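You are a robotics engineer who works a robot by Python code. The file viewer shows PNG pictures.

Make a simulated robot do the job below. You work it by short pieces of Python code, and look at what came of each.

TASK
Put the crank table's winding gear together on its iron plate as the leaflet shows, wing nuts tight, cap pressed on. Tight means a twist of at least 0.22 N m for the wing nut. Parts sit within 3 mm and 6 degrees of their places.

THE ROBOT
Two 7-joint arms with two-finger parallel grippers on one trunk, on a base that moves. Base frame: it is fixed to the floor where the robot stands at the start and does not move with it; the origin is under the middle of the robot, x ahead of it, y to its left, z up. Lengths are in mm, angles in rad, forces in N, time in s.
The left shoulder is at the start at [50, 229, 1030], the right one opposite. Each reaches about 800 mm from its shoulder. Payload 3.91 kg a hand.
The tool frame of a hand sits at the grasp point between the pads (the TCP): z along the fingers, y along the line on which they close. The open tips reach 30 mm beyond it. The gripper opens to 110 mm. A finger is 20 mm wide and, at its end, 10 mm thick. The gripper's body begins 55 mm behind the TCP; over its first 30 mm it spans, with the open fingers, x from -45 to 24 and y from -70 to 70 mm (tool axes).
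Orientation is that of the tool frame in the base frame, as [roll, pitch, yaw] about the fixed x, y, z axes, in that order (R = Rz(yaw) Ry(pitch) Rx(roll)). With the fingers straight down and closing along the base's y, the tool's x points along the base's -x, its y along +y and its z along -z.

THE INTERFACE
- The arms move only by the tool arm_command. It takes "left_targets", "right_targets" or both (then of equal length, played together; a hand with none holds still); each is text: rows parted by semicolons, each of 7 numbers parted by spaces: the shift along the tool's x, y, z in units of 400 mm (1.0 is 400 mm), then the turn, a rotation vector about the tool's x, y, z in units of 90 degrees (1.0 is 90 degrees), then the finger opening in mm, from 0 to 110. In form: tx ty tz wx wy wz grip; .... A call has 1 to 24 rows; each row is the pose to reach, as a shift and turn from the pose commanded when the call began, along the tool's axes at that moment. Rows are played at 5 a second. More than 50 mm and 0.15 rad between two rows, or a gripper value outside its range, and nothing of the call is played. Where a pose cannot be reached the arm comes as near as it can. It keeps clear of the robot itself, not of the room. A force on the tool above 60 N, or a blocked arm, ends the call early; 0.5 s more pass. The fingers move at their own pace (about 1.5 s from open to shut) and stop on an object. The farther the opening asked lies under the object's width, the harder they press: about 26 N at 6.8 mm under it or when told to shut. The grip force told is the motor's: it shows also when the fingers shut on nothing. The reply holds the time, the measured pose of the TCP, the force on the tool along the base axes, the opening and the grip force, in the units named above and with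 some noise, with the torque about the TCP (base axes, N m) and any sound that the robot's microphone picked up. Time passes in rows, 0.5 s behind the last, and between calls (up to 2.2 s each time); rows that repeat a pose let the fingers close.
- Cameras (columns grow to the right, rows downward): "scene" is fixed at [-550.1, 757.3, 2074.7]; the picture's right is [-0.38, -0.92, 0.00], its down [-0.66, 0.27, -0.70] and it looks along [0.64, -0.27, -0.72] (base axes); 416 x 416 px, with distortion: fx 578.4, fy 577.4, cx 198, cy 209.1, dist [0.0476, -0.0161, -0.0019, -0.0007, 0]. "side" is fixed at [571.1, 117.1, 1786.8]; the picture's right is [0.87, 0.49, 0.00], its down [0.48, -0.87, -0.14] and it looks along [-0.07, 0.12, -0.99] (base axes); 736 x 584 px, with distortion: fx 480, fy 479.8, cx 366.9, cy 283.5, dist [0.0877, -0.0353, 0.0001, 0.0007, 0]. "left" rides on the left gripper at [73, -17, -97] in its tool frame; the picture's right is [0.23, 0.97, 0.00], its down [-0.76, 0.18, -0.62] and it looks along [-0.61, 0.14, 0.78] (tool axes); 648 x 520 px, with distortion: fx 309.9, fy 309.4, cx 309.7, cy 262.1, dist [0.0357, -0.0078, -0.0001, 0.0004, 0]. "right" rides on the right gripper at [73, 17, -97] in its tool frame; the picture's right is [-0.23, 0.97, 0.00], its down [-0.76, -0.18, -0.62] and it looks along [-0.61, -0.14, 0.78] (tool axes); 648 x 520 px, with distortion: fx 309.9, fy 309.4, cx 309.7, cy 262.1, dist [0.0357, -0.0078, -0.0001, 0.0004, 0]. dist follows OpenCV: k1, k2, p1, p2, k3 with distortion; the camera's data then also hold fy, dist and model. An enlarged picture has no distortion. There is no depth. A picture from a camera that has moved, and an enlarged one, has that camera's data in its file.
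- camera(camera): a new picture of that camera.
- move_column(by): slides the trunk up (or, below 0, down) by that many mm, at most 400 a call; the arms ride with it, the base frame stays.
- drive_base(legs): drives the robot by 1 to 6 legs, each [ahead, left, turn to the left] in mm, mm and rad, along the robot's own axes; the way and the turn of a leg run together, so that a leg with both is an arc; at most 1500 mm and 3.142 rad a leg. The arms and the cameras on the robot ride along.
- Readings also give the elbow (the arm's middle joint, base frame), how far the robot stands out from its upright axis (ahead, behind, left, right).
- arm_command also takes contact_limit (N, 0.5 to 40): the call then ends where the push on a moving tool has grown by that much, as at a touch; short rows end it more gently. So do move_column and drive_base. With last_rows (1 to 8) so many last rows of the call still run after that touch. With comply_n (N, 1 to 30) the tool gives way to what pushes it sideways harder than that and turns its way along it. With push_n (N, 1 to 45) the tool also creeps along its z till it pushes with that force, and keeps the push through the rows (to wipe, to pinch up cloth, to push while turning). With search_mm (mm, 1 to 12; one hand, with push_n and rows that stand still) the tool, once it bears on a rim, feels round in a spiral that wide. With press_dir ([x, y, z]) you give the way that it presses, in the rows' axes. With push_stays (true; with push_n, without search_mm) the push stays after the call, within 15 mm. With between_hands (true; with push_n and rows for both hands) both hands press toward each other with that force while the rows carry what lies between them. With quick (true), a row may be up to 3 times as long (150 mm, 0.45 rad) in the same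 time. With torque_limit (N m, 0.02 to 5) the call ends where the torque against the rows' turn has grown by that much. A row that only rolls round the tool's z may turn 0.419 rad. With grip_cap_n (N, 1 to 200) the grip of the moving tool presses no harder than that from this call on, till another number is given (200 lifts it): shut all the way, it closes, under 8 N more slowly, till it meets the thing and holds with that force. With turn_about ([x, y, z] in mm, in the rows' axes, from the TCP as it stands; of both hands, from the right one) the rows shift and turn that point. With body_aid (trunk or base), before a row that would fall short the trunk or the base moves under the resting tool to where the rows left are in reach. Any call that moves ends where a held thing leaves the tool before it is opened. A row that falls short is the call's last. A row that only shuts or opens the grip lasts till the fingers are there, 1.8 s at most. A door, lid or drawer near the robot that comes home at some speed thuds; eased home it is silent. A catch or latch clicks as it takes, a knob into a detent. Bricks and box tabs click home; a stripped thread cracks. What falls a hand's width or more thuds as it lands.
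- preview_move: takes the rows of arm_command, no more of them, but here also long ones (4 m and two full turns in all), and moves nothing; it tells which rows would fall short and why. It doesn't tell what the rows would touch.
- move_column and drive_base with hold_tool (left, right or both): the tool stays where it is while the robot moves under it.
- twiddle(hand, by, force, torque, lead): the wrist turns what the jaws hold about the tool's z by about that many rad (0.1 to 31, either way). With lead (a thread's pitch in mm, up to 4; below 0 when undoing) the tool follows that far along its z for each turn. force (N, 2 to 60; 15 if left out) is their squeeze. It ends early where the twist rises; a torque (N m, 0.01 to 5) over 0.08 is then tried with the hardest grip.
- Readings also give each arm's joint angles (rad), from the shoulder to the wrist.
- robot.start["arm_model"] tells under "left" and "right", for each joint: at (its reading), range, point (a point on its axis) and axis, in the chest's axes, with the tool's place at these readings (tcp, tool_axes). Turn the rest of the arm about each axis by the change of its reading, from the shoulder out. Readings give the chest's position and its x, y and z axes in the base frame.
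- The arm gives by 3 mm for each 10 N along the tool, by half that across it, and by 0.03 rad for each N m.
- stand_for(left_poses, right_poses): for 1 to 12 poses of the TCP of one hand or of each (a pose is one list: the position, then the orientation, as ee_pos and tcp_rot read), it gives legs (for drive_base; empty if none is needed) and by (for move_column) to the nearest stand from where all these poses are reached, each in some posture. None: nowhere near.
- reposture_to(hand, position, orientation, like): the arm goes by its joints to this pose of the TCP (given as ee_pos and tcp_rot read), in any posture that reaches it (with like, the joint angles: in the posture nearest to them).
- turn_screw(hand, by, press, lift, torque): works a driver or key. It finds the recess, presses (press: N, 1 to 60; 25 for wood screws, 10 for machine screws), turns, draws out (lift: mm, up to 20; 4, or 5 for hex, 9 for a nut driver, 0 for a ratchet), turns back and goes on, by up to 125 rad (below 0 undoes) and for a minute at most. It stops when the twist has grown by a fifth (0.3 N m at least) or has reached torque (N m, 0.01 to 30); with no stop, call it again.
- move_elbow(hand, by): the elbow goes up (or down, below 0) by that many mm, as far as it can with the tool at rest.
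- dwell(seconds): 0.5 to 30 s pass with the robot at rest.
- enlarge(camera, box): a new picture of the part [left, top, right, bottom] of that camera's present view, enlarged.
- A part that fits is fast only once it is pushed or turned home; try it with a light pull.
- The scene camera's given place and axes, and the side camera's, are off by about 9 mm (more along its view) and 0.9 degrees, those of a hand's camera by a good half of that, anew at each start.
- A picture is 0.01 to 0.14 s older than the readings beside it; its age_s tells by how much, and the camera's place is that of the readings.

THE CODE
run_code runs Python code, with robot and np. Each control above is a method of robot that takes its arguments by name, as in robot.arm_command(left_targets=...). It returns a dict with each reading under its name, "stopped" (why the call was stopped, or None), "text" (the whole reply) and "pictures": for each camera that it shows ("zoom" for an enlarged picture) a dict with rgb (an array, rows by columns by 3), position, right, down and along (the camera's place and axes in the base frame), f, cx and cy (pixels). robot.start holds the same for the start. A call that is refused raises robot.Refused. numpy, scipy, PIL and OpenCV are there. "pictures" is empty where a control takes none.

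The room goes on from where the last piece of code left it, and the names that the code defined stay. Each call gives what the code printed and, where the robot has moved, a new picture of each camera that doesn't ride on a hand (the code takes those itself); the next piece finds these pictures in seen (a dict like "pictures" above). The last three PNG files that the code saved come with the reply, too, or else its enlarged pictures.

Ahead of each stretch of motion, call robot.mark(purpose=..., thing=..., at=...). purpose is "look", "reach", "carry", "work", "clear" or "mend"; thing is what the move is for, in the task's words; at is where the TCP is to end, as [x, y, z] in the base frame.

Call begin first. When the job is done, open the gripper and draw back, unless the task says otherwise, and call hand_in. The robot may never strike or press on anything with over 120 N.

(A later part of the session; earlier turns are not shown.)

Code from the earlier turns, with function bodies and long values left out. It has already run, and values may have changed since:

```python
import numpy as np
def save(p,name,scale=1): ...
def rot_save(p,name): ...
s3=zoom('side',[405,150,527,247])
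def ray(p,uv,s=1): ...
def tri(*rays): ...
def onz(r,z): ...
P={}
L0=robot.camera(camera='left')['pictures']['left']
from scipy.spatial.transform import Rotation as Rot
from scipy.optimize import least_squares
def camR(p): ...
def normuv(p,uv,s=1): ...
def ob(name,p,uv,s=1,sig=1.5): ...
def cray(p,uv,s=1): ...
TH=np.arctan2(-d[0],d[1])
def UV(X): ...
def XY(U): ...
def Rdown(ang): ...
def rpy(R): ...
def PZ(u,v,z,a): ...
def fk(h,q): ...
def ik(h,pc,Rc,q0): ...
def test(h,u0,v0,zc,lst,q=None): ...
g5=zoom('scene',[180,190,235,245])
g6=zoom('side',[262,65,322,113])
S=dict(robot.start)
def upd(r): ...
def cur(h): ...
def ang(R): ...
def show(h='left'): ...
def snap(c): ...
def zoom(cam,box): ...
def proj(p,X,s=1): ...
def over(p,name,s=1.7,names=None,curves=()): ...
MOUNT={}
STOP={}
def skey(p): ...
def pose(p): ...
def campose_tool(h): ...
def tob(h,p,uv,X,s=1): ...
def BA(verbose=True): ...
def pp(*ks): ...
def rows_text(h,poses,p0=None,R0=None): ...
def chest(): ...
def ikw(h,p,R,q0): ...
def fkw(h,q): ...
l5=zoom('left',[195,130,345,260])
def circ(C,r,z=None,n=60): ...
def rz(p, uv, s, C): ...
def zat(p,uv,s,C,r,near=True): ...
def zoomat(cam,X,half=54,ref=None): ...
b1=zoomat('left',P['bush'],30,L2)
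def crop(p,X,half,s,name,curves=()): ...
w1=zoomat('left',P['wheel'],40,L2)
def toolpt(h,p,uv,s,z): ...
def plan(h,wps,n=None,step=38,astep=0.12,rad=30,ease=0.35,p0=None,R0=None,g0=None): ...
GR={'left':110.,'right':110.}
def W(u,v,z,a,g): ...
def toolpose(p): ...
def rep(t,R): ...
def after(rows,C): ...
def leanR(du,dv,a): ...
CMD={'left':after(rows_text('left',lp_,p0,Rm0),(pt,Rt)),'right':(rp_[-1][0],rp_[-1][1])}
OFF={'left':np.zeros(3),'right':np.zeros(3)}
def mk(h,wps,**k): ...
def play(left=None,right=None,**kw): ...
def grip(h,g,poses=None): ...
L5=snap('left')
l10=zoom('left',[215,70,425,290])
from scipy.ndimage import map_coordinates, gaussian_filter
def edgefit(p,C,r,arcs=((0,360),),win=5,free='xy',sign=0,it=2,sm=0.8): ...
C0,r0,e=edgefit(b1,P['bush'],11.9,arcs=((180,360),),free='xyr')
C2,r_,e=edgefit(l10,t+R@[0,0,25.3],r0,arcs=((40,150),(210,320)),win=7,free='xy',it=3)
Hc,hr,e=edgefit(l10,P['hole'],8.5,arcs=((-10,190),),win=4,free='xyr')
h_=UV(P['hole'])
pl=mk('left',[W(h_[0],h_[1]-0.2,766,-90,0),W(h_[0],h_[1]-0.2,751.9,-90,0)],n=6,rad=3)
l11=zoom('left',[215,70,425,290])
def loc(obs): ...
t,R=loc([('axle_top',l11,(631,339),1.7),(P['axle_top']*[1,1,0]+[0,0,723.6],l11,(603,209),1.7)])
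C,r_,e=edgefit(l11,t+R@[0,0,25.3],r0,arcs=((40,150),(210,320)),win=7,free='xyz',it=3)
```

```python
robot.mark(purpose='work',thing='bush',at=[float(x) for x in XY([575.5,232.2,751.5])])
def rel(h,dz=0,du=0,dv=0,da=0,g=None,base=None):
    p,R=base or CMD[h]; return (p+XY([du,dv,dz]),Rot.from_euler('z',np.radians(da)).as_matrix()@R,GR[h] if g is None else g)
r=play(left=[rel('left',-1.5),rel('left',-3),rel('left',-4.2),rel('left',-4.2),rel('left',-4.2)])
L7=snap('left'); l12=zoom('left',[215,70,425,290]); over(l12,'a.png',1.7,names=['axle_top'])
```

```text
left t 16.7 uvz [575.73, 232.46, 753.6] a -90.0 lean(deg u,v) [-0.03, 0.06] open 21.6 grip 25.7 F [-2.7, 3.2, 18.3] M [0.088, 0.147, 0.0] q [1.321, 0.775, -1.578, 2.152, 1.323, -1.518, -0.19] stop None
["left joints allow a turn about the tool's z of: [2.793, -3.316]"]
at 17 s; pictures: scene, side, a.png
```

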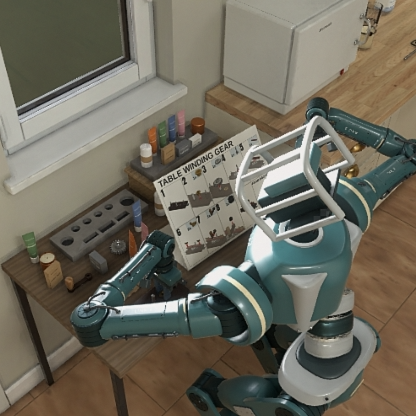

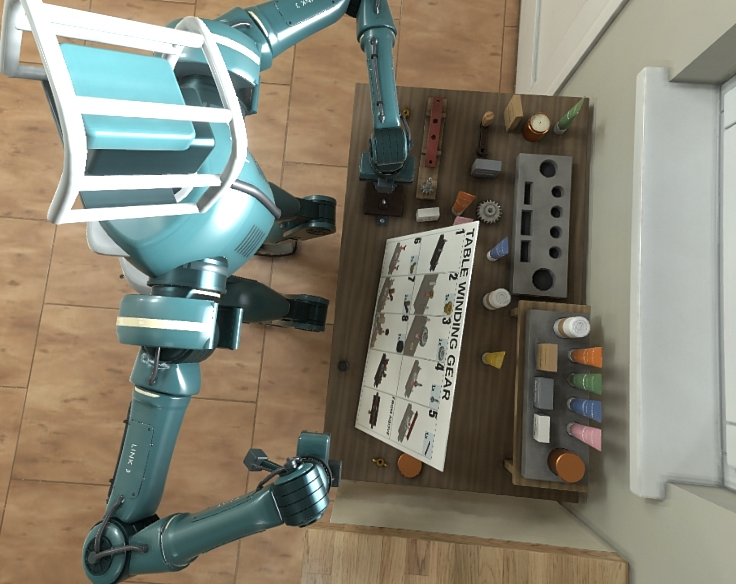

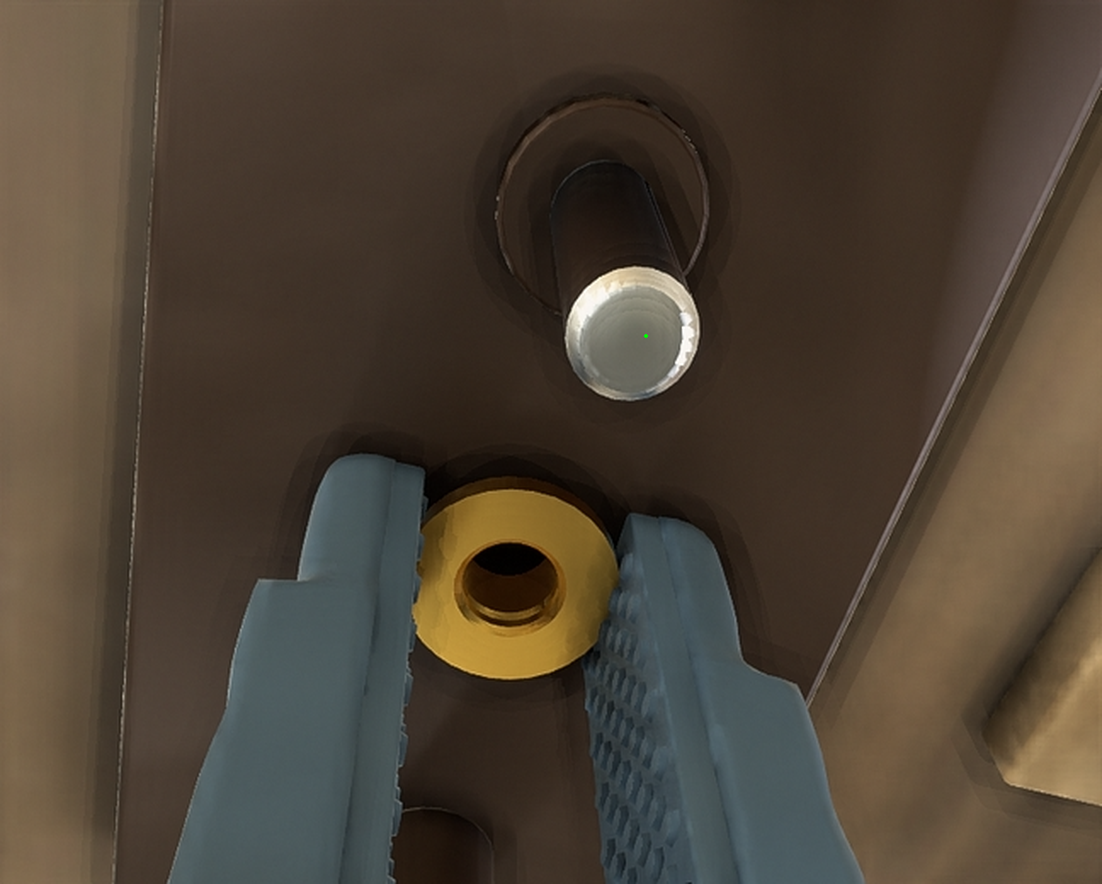

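```python
h_=UV(P['hole']); OFF['left']=XY([0.0,0.1,-0.3])
r=play(left=[(p+OFF['left'],R,g) for p,R,g in [W(h_[0],h_[1],754.2,-90,0),W(h_[0],h_[1],754.2,-90,30),W(h_[0],h_[1],759,-90,30),W(h_[0],h_[1],764,-90,30),W(h_[0],h_[1],764,-90,11)]])
L8=snap('left'); l13=zoom('left',[215,70,425,290]); over(l13,'a.png',1.7,names=['axle_top'],curves=[circ(P['hole'],11.93,723.7),circ(P['hole'],11.93,728.7)])
```

```text
left t 18.6 uvz [576.32, 232.08, 762.4] a -90.0 lean(deg u,v) [-0.03, 0.06] open 11.4 grip 0.0 F [-1.2, 0.5, -0.3] M [0.008, 0.018, -0.01] q [1.337, 0.777, -1.562, 2.162, 1.346, -1.536, -0.185] stop None
["left joints allow a turn about the tool's z of: [2.793, -3.316]"]
at 19 s; pictures: scene, side, a.png
```

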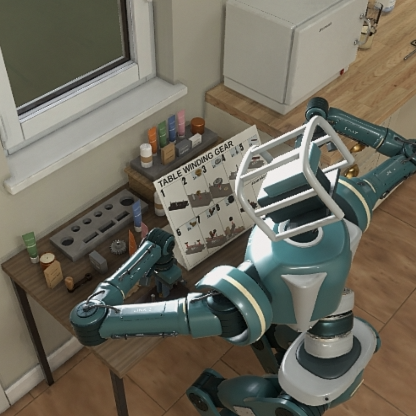

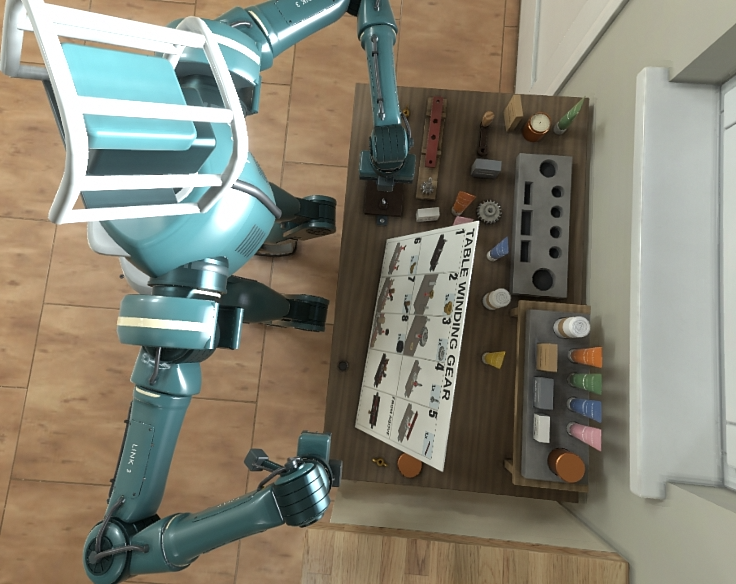

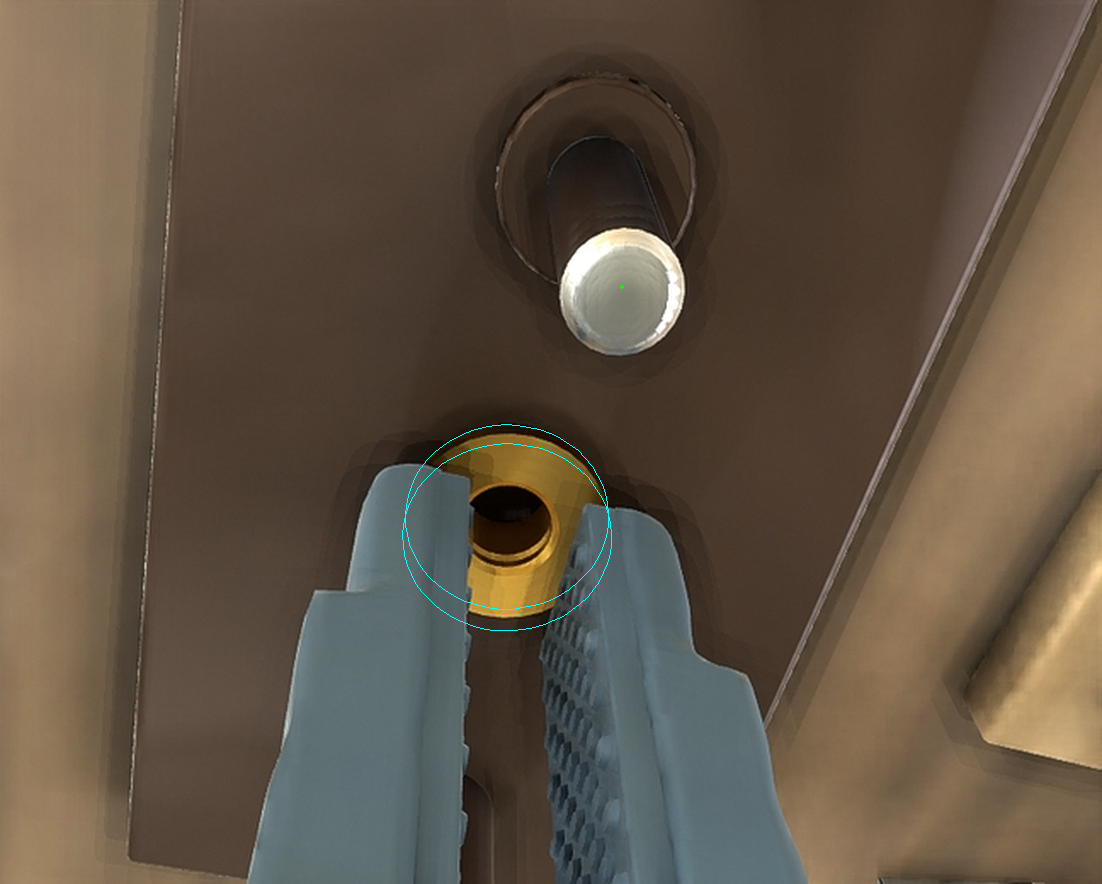

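```python
BOSS=P['axle_top']*[1,1,0]+[0,0,723.6]
t,R=loc([('axle_top',l13,(622,296),1.7),('platecornerB1',l13,(130,858),1.7)])
print(rep(t,R),'cmd',rep(*CMD['left']))
C,r_,e=edgefit(l13,P['hole']+[0,0,2.5],r0,arcs=((30,115),(255,290)),win=5,free='xy',it=3); print('bush if seated',UV(C).round(2).tolist(),e)
Cb,rb,e=edgefit(l13,BOSS,9.5,arcs=((-20,200),),win=4,free='xyr',it=3); print('boss',UV(Cb).round(2).tolist(),rb,e)
over(l13,'a.png',1.7,names=['axle_top'],curves=[circ(P['hole'],11.93,723.7),circ(P['hole'],11.93,721.2),circ(BOSS,9.5)])
```

```text
loc [-0.06, -0.28, -0.98] res [ 0.  -0.4 -0.1  0.6]
([575.71, 231.77, 763.1], np.float64(-89.85), [-0.02, 0.14]) cmd ([575.51, 232.42, 763.7], np.float64(-90.0), [0.0, 0.0])
bush if seated [575.57, 231.86, 723.74] 0.054192914359497024
boss [575.49, 270.47, 723.6] 9.968746258234352 0.03824042919046988
at 19 s; pictures: a.png
```

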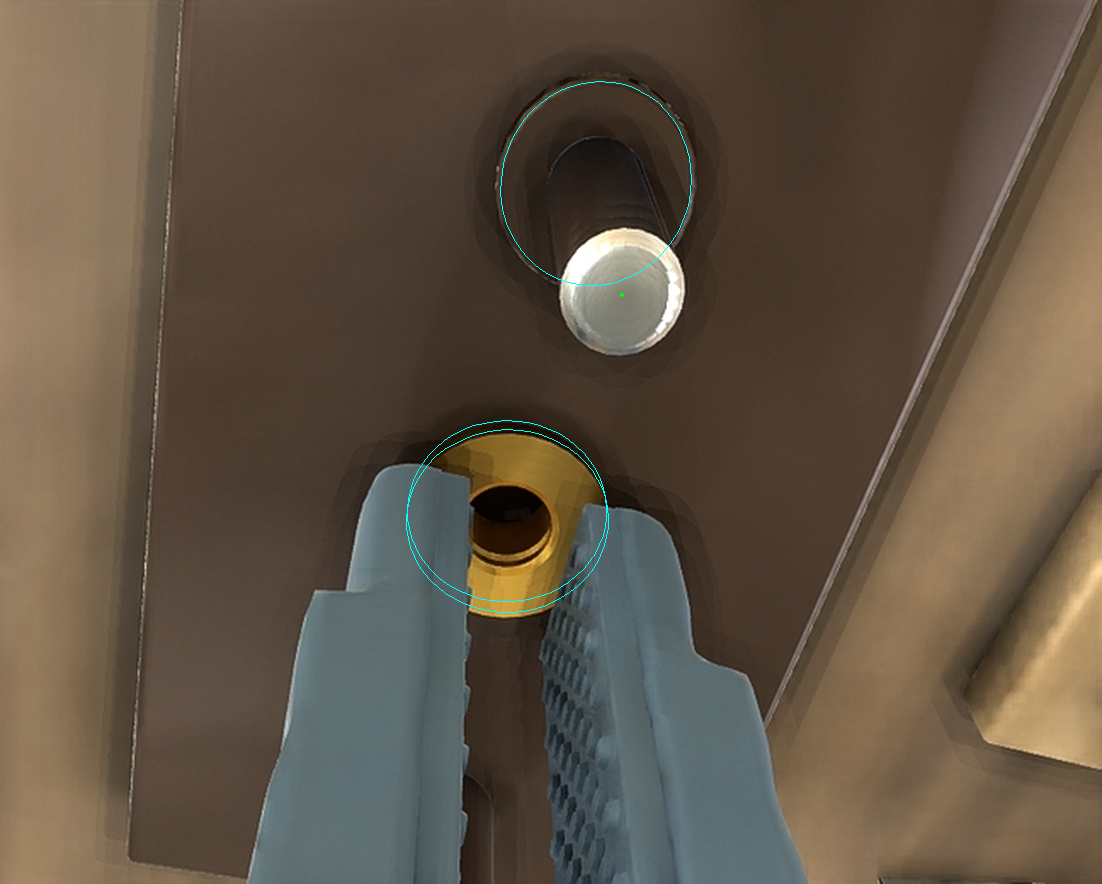

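```python
r=play(left=[rel('left',-4),rel('left',-8),rel('left',-10.5),rel('left',-12.5),rel('left',-12.5)])
L9=snap('left'); l14=zoom('left',[215,70,425,290]); over(l14,'a.png',1.7,names=['axle_top'],curves=[circ(P['hole'],11.93,723.7)])
```

```text
left t 19.7 uvz [575.33, 232.31, 757.5] a -90.0 lean(deg u,v) [0.21, 0.11] open 11.4 grip 0.1 F [-3.0, 2.4, 15.1] M [0.073, 0.088, 0.04] q [1.323, 0.773, -1.571, 2.155, 1.326, -1.525, -0.188] stop None
["left joints allow a turn about the tool's z of: [2.793, -3.316]"]
at 20 s; pictures: scene, side, a.png
```

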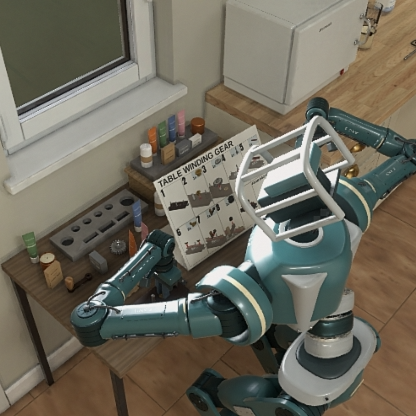

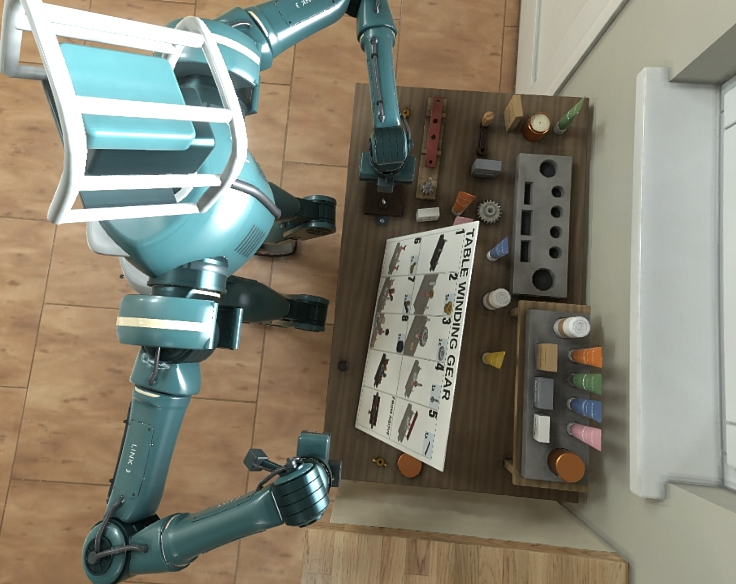

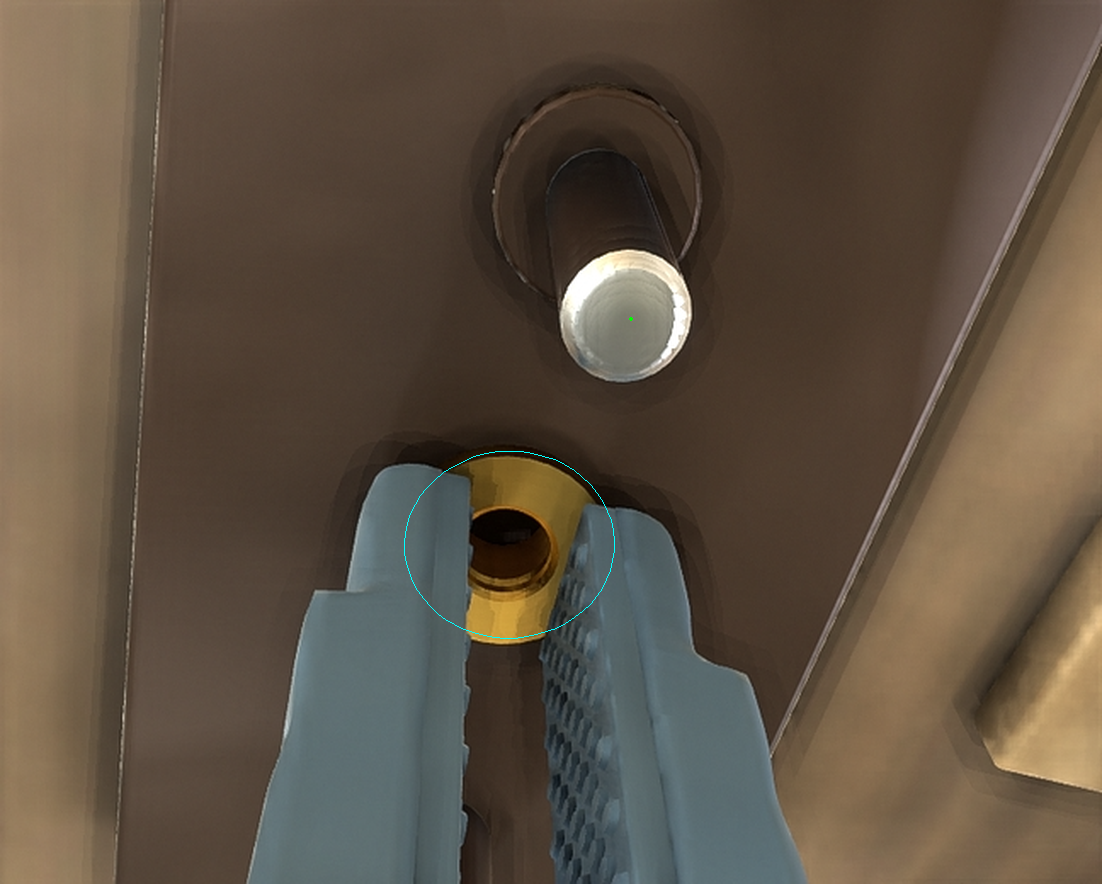

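```python
TIP=32.8
def box(c,A,h):
    v=np.array([[i,j,k] for i in(-1,1) for j in(-1,1) for k in(-1,1)])*h; X=c+v@A.T
    return [X[[a,b]] for a in range(8) for b in range(a+1,8) if bin(a^b).count('1')==1],X
t0,Rt0=toolpose(L0); Rm,c=MOUNT['left']
E,X=box(t0+Rt0@(c-Rm[:,2]*14),Rt0@Rm,np.array([14,14,12]))
over(g5,'a.png',1.5,names=[],curves=E); over(g6,'b.png',1.0,names=[],curves=E)
print(((X-t0)@Rt0))
# wheel: heights and tooth phase
Wc=P['wheel']
print('hub foot',zat(w1,(497,228),1.6,Wc,10.5),'hub top',zat(w1,(530,312),1.6,Wc,10.5))
Cw,rw,e=edgefit(w1,Wc,10.5,arcs=((180,360),(60,120)),win=5,free='xyr'); print('hub',UV(Cw),rw,e)
tips=[(430,62),(543,48),(655,62),(752,98),(820,170),(853,243),(851,325),(815,412),(755,490),(665,547),(570,584),(464,598),(367,588),(275,555),(205,497),(162,425),(152,340),(182,257),(237,175),(322,112)]
for z in (717,719):
    T=np.array([UV(onz(cray(w1,uv,1.6),z)) for uv in tips]); c_=T.mean(0); a_=np.arctan2(T[:,1]-c_[1],T[:,0]-c_[0]); print(z,c_,np.linalg.norm(T-c_,axis=1).mean(),'phase',np.degrees(np.angle(np.exp(20j*a_).mean())/20))
ptips=[(213,356),(293,346),(366,388),(399,457),(388,519),(336,555),(153,458),(163,392)]
Pc=UV(P['piniontop'])
for z in (731,733,735):
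    T=np.array([UV(onz(cray(l5,uv,1.7),z)) for uv in ptips]); d_=T[:,:2]-Pc[:2]; a_=np.arctan2(d_[:,1],d_[:,0]); print(z,np.linalg.norm(d_,axis=1),'phase',np.degrees(np.angle(np.exp(10j*a_).mean())/10))
sq=[UV(onz(cray(l5,uv,1.7),783)) for uv in [(148,658),(218,672),(203,725)]]; print(sq,np.degrees(np.arctan2(*(sq[1]-sq[0])[1::-1])),np.degrees(np.arctan2(*(sq[1]-sq[2])[1::-1])))
```

```text
[[  96.7  -37.1 -108.6]
 [  82.1  -33.7  -89.8]
 [  75.4  -32.1 -126.1]
 [  60.8  -28.7 -107.3]
 [ 103.    -9.8 -108.6]
 [  88.5   -6.4  -89.8]
 [  81.7   -4.9 -126.1]
 [  67.1   -1.5 -107.3]]
hub foot 719.51 hub top 730.0
hub [815.2 191.8 730.3] 10.92050005661522 0.02305222496631032
717 [816.5 190.1 717. ] 27.252255868189923 phase -3.639112430778926
719 [815.6 191.5 719. ] 27.03074121027587 phase -3.639112430778917
731 [13.7 14.5 14.8 14.8 15.2 14.8 14.8 14.5] phase 14.641032496307908
733 [14.4 15.5 15.7 15.2 15.  13.9 14.1 14.5] phase 14.70469363526311
735 [15.1 16.6 16.7 15.7 14.8 13.1 13.5 14.6] phase 14.841676432745292
[array([668.1, 236.9, 783. ]), array([675. , 236.8, 783. ]), array([673.9, 229.9, 783. ])] -0.823986102016442 80.69278759291724
at 20 s; pictures: a.png, b.png
```

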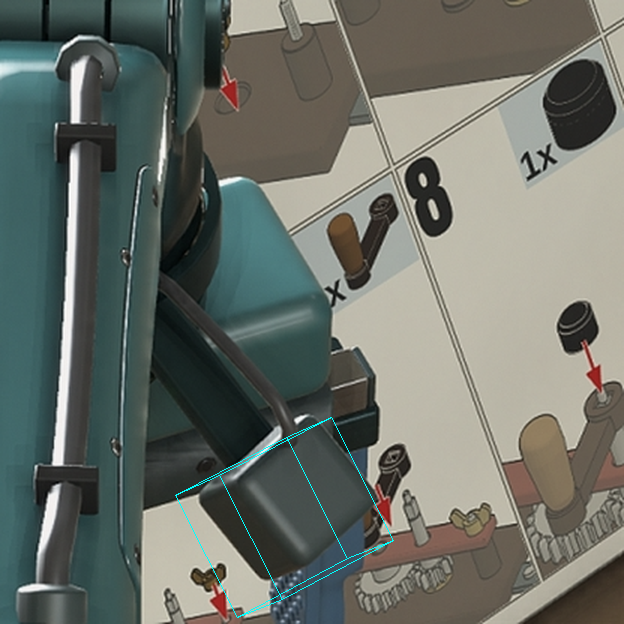

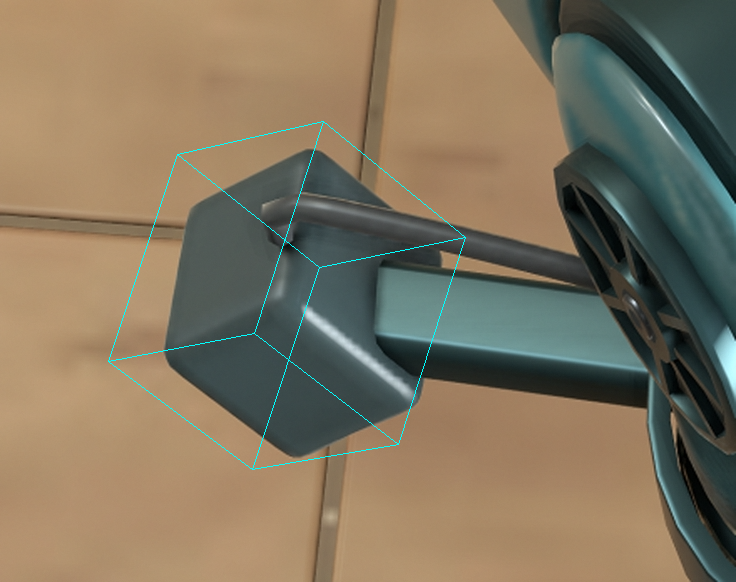

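```python
robot.mark(purpose='reach',thing='gear wheel',at=[float(x) for x in XY([815.3,191.9,755])])
OFF['left']=XY([0,0.5,-0.3])
pl=mk('left',[W(575.5,232.3,800,-90,20),W(625,232,870,-70,40),W(770,200,895,-15,40),W(815.3,191.9,872,0,40),W(815.3,191.9,785,0,38)],rad=25,step=36,astep=0.125)
print(len(pl)); print(robot.preview_move(left_targets=rows_text('left',pl,*CMD['left']))['text'])
play(left=pl)
L10=snap('left'); print(over(L10,'a.png',1.7,curves=[circ(P['wheel'],11)]))
```

```text
17
every row is in reach
left t 23.5 uvz [816.84, 193.38, 785.8] a -0.04 lean(deg u,v) [0.11, 0.09] open 38.1 grip 0.1 F [0.0, 0.5, -0.5] M [0.012, 0.027, 0.01] q [1.454, 0.239, -1.515, 0.962, 1.459, -1.527, 0.716] stop None
["left joints allow a turn about the tool's z of: [3.665, -2.269]"]
{'bathsoap1': (992, 290), 'bathsoap2': (846, 459), 'bush': (957, 37), 'crankhole': (961, 324), 'leaf_tl': (982, 200), 'orangetop2': (604, 245), 'pinktop2': (5, 82), 'platecornerA2': (587, 396), 'wheel': (523, 319)}
at 24 s; pictures: scene, side, a.png
```

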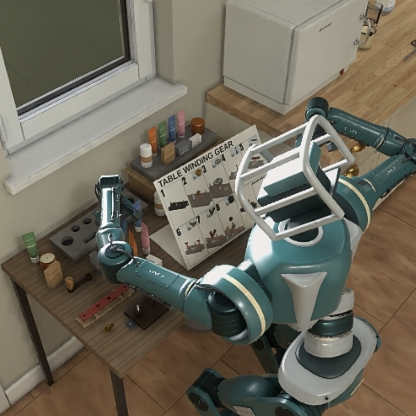

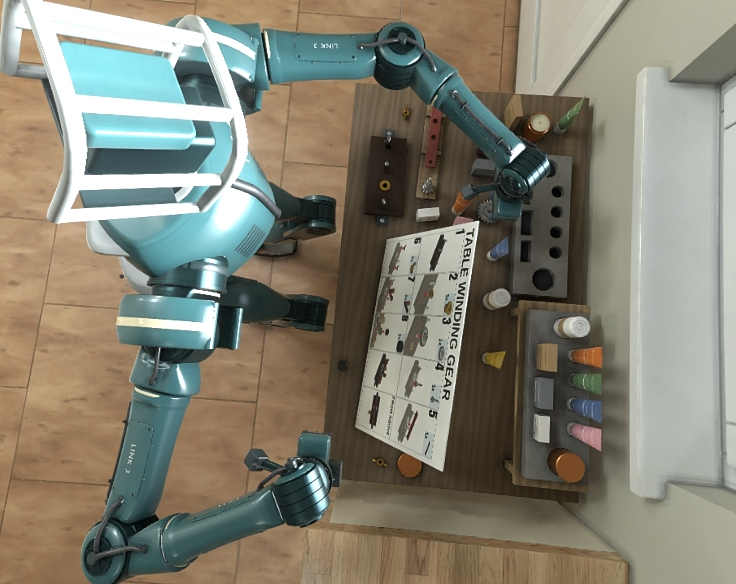

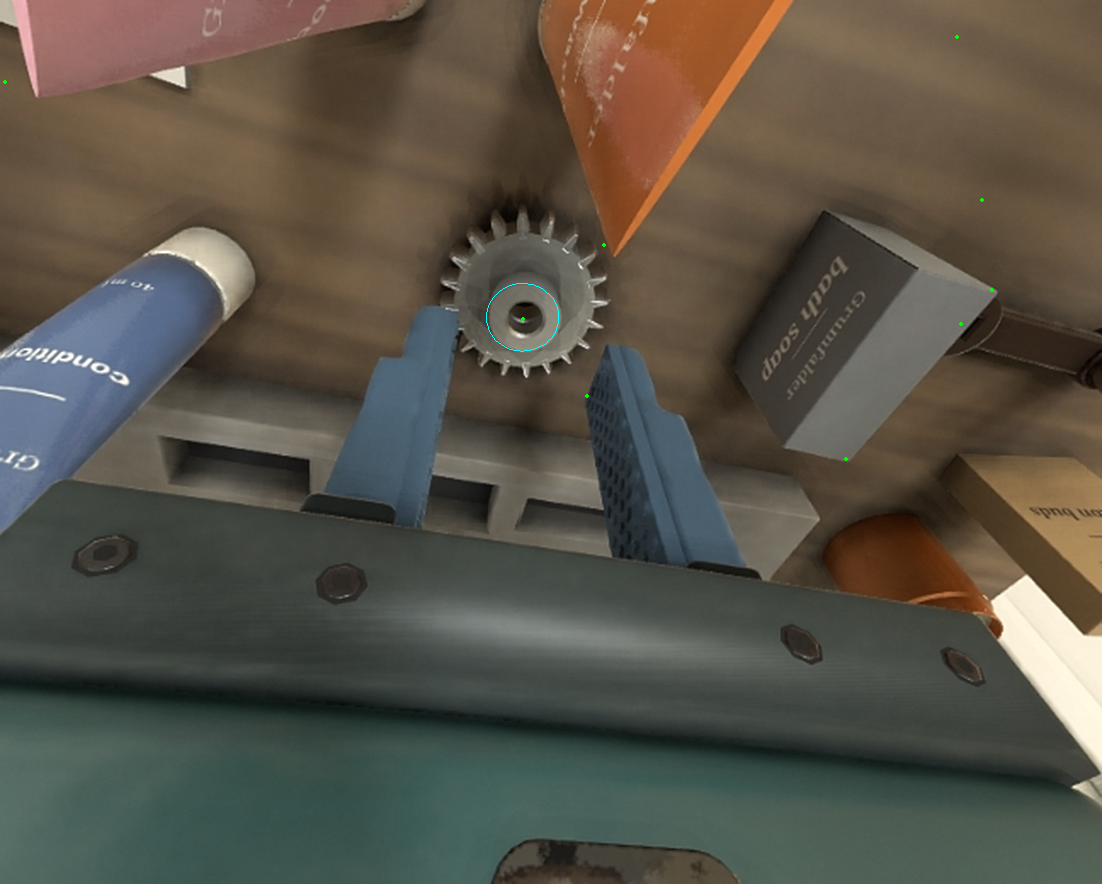

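```python
print('blue tube',UV(onz(cray(L10,(200,258),1.7),715)),UV(onz(cray(s3,(925,775),1.5),830)))
l15=zoomat('left',P['wheel'],60,L10)
Cw,rw,e=edgefit(l15,P['wheel'],10.92,arcs=((-90,90),(150,210)),win=9,free='xy',it=3); print('hub',UV(Cw).round(2).tolist(),rw,e)
over(l15,'a.png',1.5,names=[],curves=[circ(Cw,rw)])
t,R=toolpose(L10); print(rep(t,R),rep(*CMD['left']))
```

```text
blue tube [825.7  93.4 715. ] [828.8 109.7 830. ]
hub [815.67, 192.9, 730.33] 10.92 0.024854646846143247
([815.84, 193.08, 785.1], np.float64(-0.1), [0.14, 0.08]) ([815.3, 192.4, 784.7], np.float64(0.0), [0.0, 0.0])
at 24 s; pictures: a.png
```

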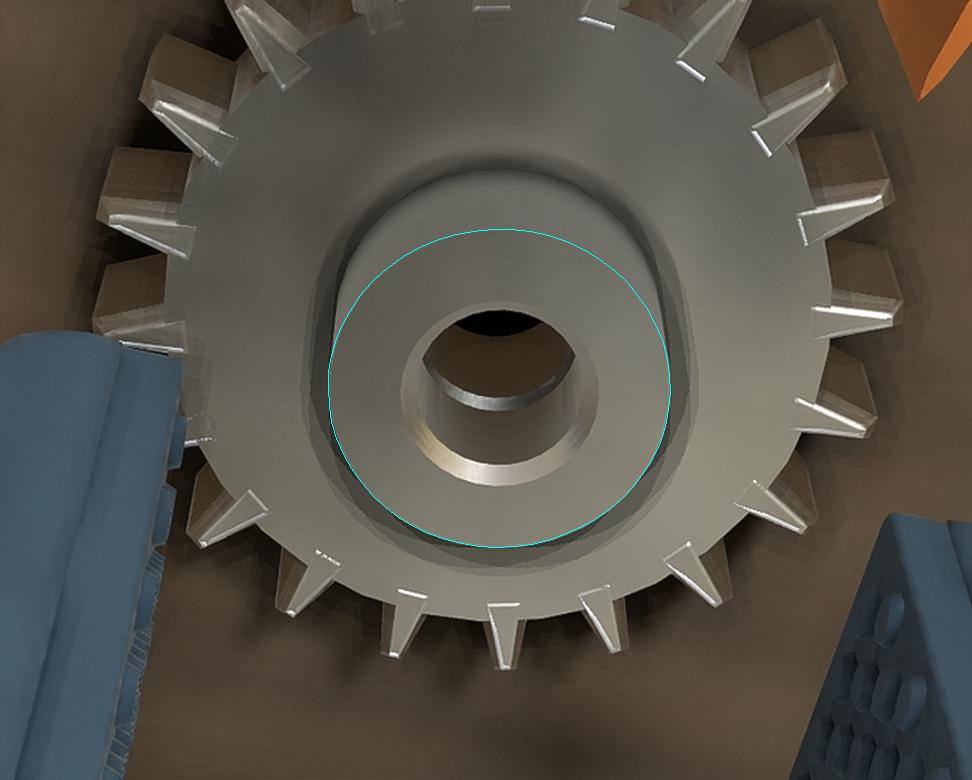

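```python
pl=plan('left',[rel('left',-31,-0.15,-0.15,g=34)],n=4,p0=CMD['left'][0],R0=CMD['left'][1])
play(left=grip('left',0,pl))
L11=snap('left'); l16=zoom('left',[200,125,420,305]); 
t,R=toolpose(L11); print(rep(t,R))
Cw,rw,e=edgefit(l16,t+R@[0,0,23.8],10.92,arcs=((-50,50),(130,230)),win=7,free='xyz',it=3); WH=R.T@(Cw-t); print('hub in tool',WH.round(2).tolist(),e)
over(l16,'a.png',1.6,names=[],curves=[circ(Cw,rw)])
```

```text
left t 25.1 uvz [815.88, 192.72, 752.3] a -0.04 lean(deg u,v) [0.0, 0.21] open 21.2 grip 25.7 F [0.6, -0.5, -0.9] M [-0.004, -0.009, -0.01] q [1.4, 0.225, -1.524, 0.932, 1.428, -1.48, 0.705] stop None
["left joints allow a turn about the tool's z of: [3.665, -2.269]"]
([815.58, 193.97, 753.74], np.float64(0.07), [0.05, 0.27])
hub in tool [0.44, -0.07, 23.31] 0.00823067342982764
at 25 s; pictures: scene, side, a.png
```

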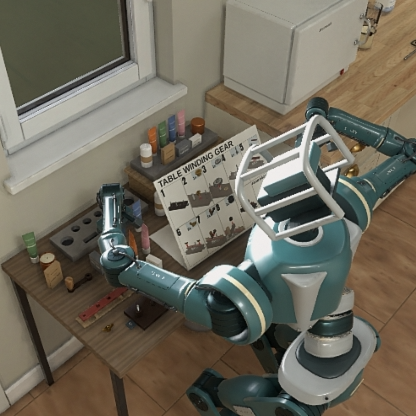

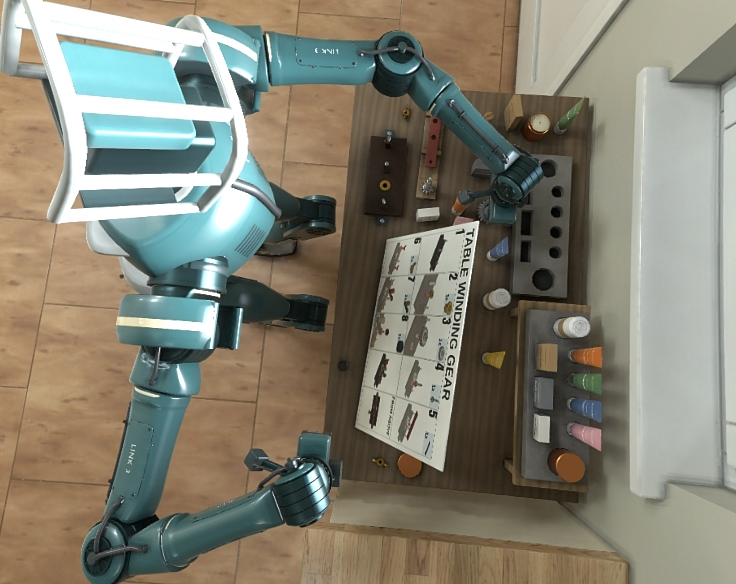

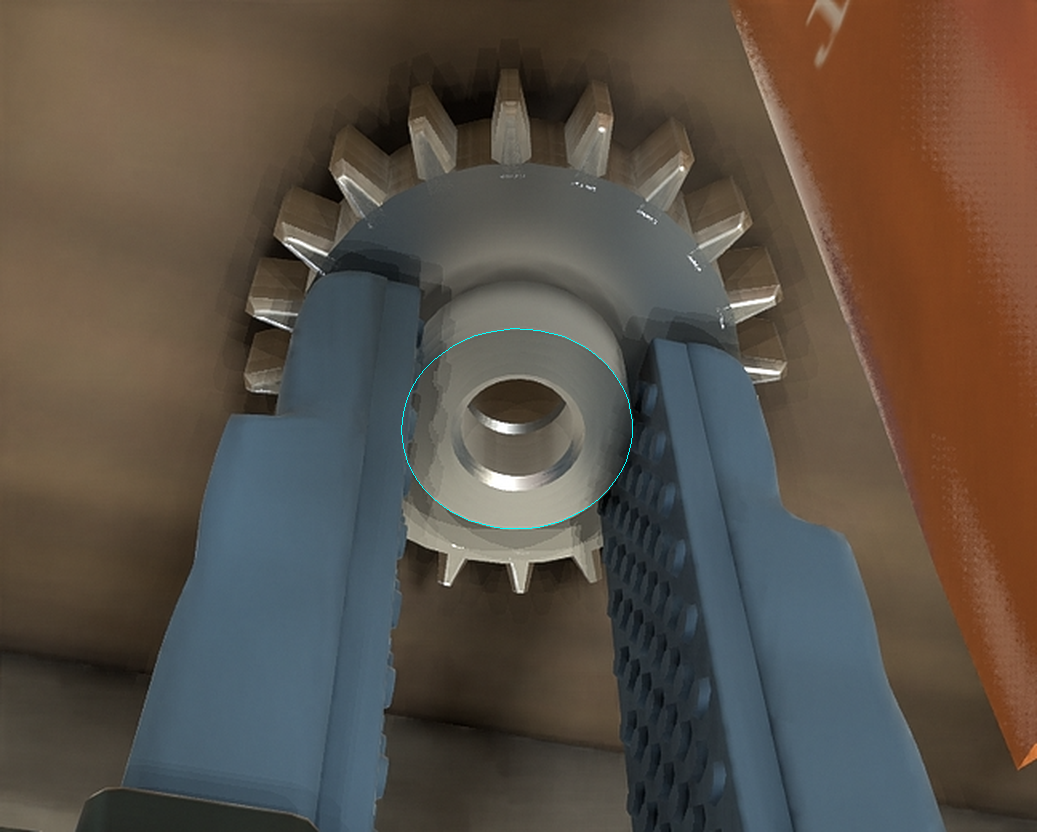

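```python
ax=UV(P['axle_top'])
robot.mark(purpose='carry',thing='gear wheel',at=[float(x) for x in XY([ax[0],ax[1],769])])
OFF['left']=XY([0,0,-0.3])
AW=-95.4
pl=mk('left',[W(815.2,192.2,880,0,0),W(780,215,905,-20,0),W(640,262,880,-80,0),W(ax[0],ax[1]-0.4,845,AW,0),W(ax[0],ax[1]-0.4,810,AW,0)],rad=22,step=34,astep=0.125)
print(len(pl))
play(left=pl)
L12=snap('left'); print(over(L12,'a.png',1.7))
l17=zoom('left',[200,20,450,300]); print(over(l17,'b.png',1.7))
```

```text
19
left t 26.9 uvz [796.52, 205.24, 894.7] a -11.21 lean(deg u,v) [0.36, -0.22] open 0.0 grip 20.8 F [-0.3, 0.0, -1.2] M [-0.004, -0.009, -0.06] q [1.613, 0.33, -1.433, 1.122, 1.538, -1.717, 0.593] stop stopped in row 7 (left hand): the held thing left the tool; the commanded pose is now the measured one
["left joints allow a turn about the tool's z of: [3.491, -2.443]", 'stopped in row 7 (left hand): the held thing left the tool; the commanded pose is now the measured one']
{'bathsoap1': (759, 173), 'bathsoap2': (717, 305), 'bush': (713, 28), 'crankhole': (794, 203), 'knobtop': (985, 236), 'orangetop1': (496, 24), 'orangetop2': (463, 178), 'pinktop2': (284, 166), 'platecornerA1': (433, 646), 'platecornerB1': (527, 420), 'studA_top': (749, 19), 'wheel': (497, 254)}
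{'bathsoap1': (933, 256), 'bathsoap2': (858, 498), 'crankhole': (999, 310), 'orangetop2': (385, 262), 'pinktop2': (52, 242), 'wheel': (446, 402)}
at 27 s; pictures: scene, side, a.png, b.png
```

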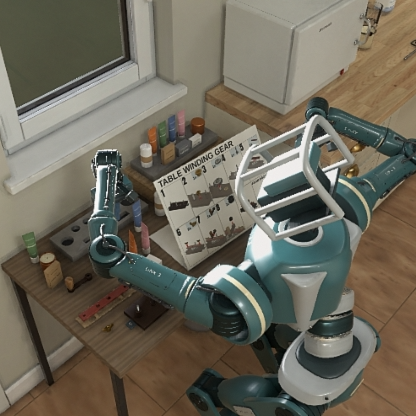

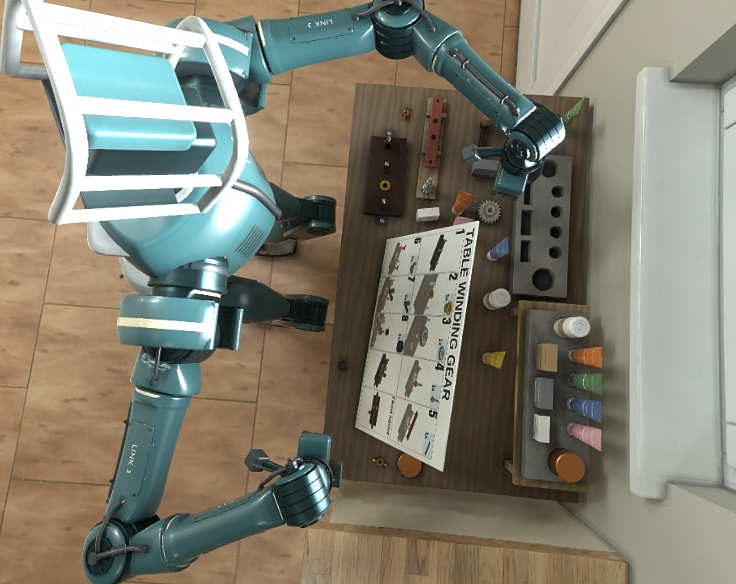

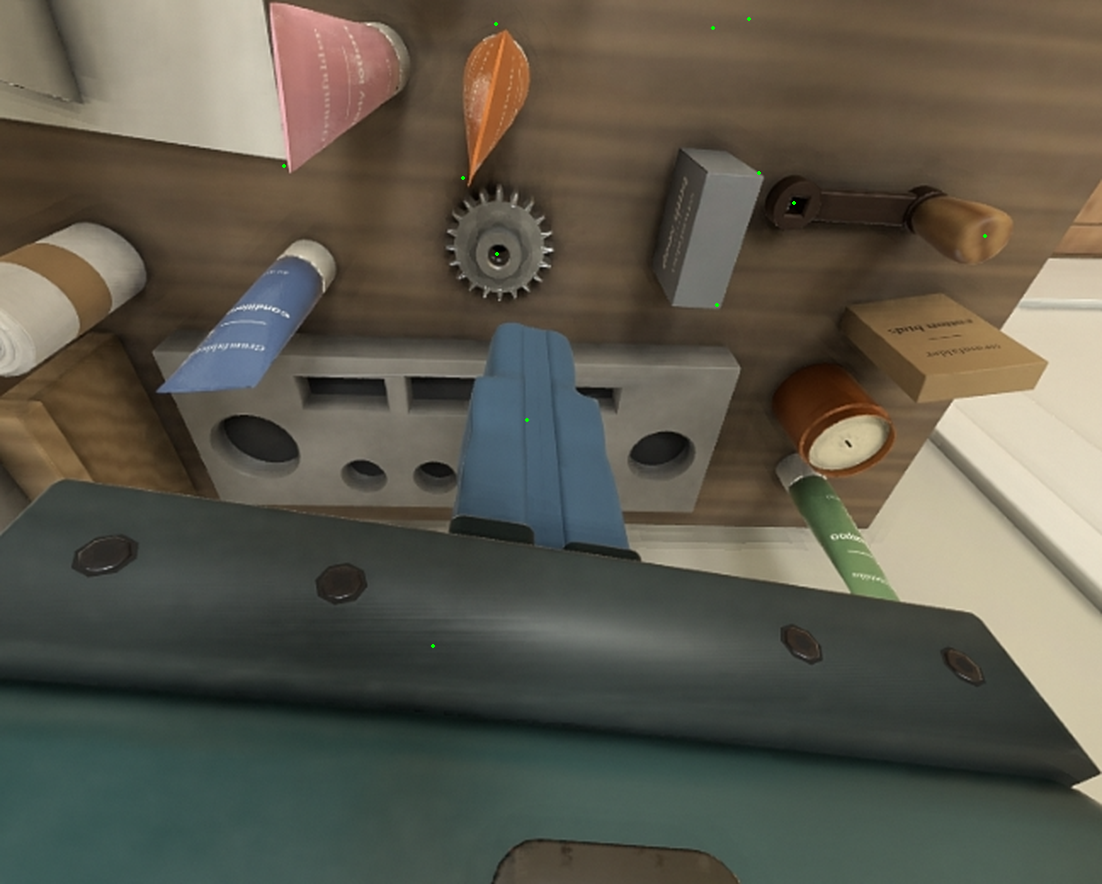

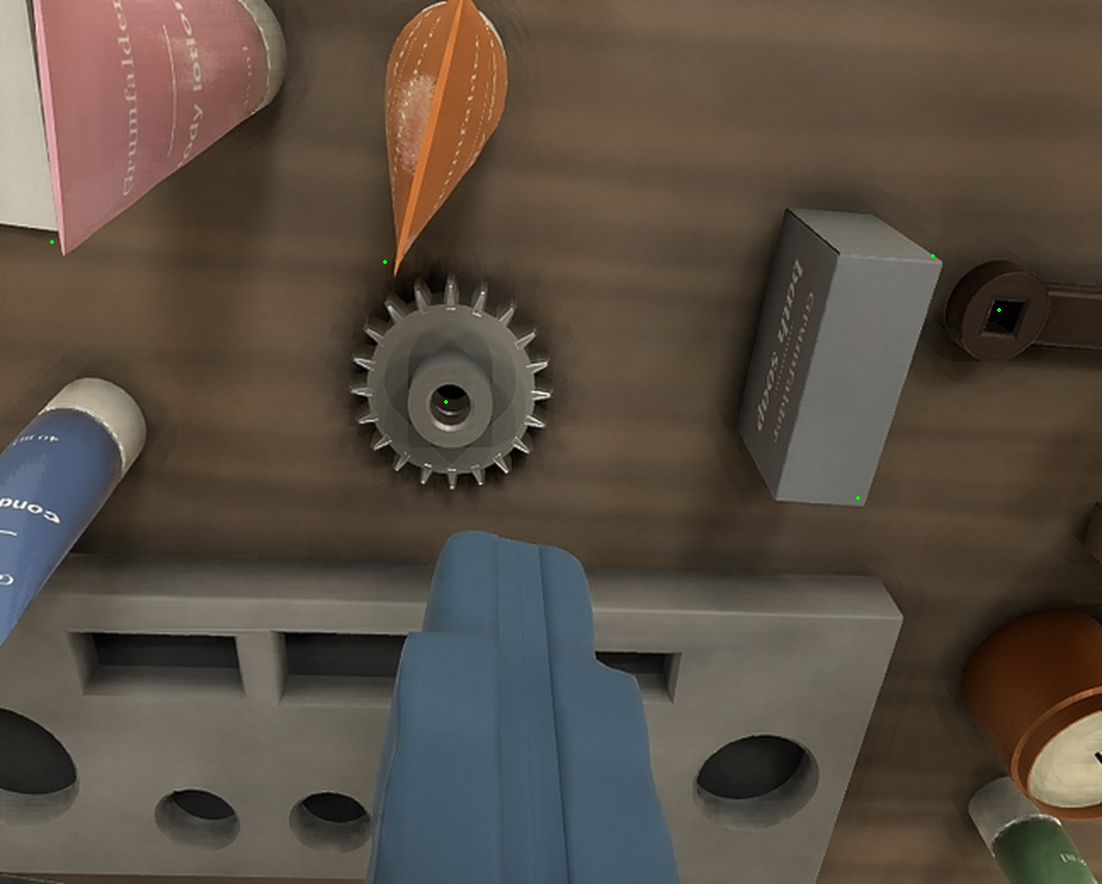

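```python
print(r['text'] if False else S['text'])
def sync(h): CMD[h]=cur(h)
sync('left'); GR['left']=0
t,R=loc([('crankhole',l17,(1005,317),1.7),('bathsoap2',l17,(864,505),1.7)])
print(rep(t,R))
w2=zoomat('left',P['wheel'],45,L12)
Cw,rw,e=edgefit(w2,P['wheel'],10.92,arcs=((-90,90),(150,210)),win=9,free='xy',it=3); print('hub',UV(Cw).round(2).tolist(),rw,e)
def teeth(C,r0_,r1_,z,ph,n): return [np.array([C*[1,1,0]+[0,0,z]+rr*XY([np.cos(a),np.sin(a),0]) for rr in (r0_,r1_)]) for a in np.radians(ph+360/n*np.arange(n))]
over(w2,'a.png',1.6,names=[],curves=[circ(Cw,rw)]+teeth(Cw,22,27,719.3,-3.6,20))
s6=zoom('side',[445,175,535,245]); over(s6,'b.png',1.3,names=['orangetop1','orangetop2','pinktop2','wheel'])
f5=zoom('left',[255,170,375,330]); over(f5,'c.png',1.5,names=[])
```

```text
clock: 26.9
left_ee_pos: [640.4, 516.2, 894.7]
left_tcp_rot: [-3.139, 0.007, -2.911]
left_force: [-0.3, -0.1, -1.2]
left_moment: [0.0, -0.01, -0.06]
left_opening: 0.0
left_grasp_force: 20.8
left_joint angles: [1.613, 0.33, -1.433, 1.122, 1.538, -1.717, 0.593]
left_elbow: [354.9, 602.7, 1038.0]
right_ee_pos: [591.0, -95.2, 929.9]
right_tcp_rot: [3.14, 0.0, -2.712]
right_force: [-0.4, -0.6, -0.3]
right_moment: [0.06, -0.02, -0.01]
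right_opening: 39.9
right_grasp_force: 0.1
right_joint angles: [1.688, 1.754, -1.312, 2.213, -1.356, 1.88, -2.651]
right_elbow: [401.5, -308.2, 1028.6]
left joints allow a turn about the tool's z of: [3.491, -2.443]
trunk travel left (down, up): [-245.0, 258.0]
robot x, y, heading: [166.8, 174.5, 0.428]
stands out: [620.0, 295.0, 378.0, 599.0]
chest position: [166.9, 174.3, 1023.5]
chest axes: [[0.9086, 0.4177, -0.0001], [-0.4177, 0.9086, 0.0002], [0.0001, -0.0002, 1.0]]
stopped in row 7 (left hand): the held thing left the tool; the commanded pose is now the measured one
loc [-1.24, -1.46, 0.1] res [-0.4 -0.2 -0.3 -0.6]
([795.89, 203.63, 893.67], np.float64(-11.19), [0.28, -0.11])
hub [815.29, 191.78, 730.33] 10.92 0.02819507949126976
at 27 s; pictures: a.png, b.png, c.png
```

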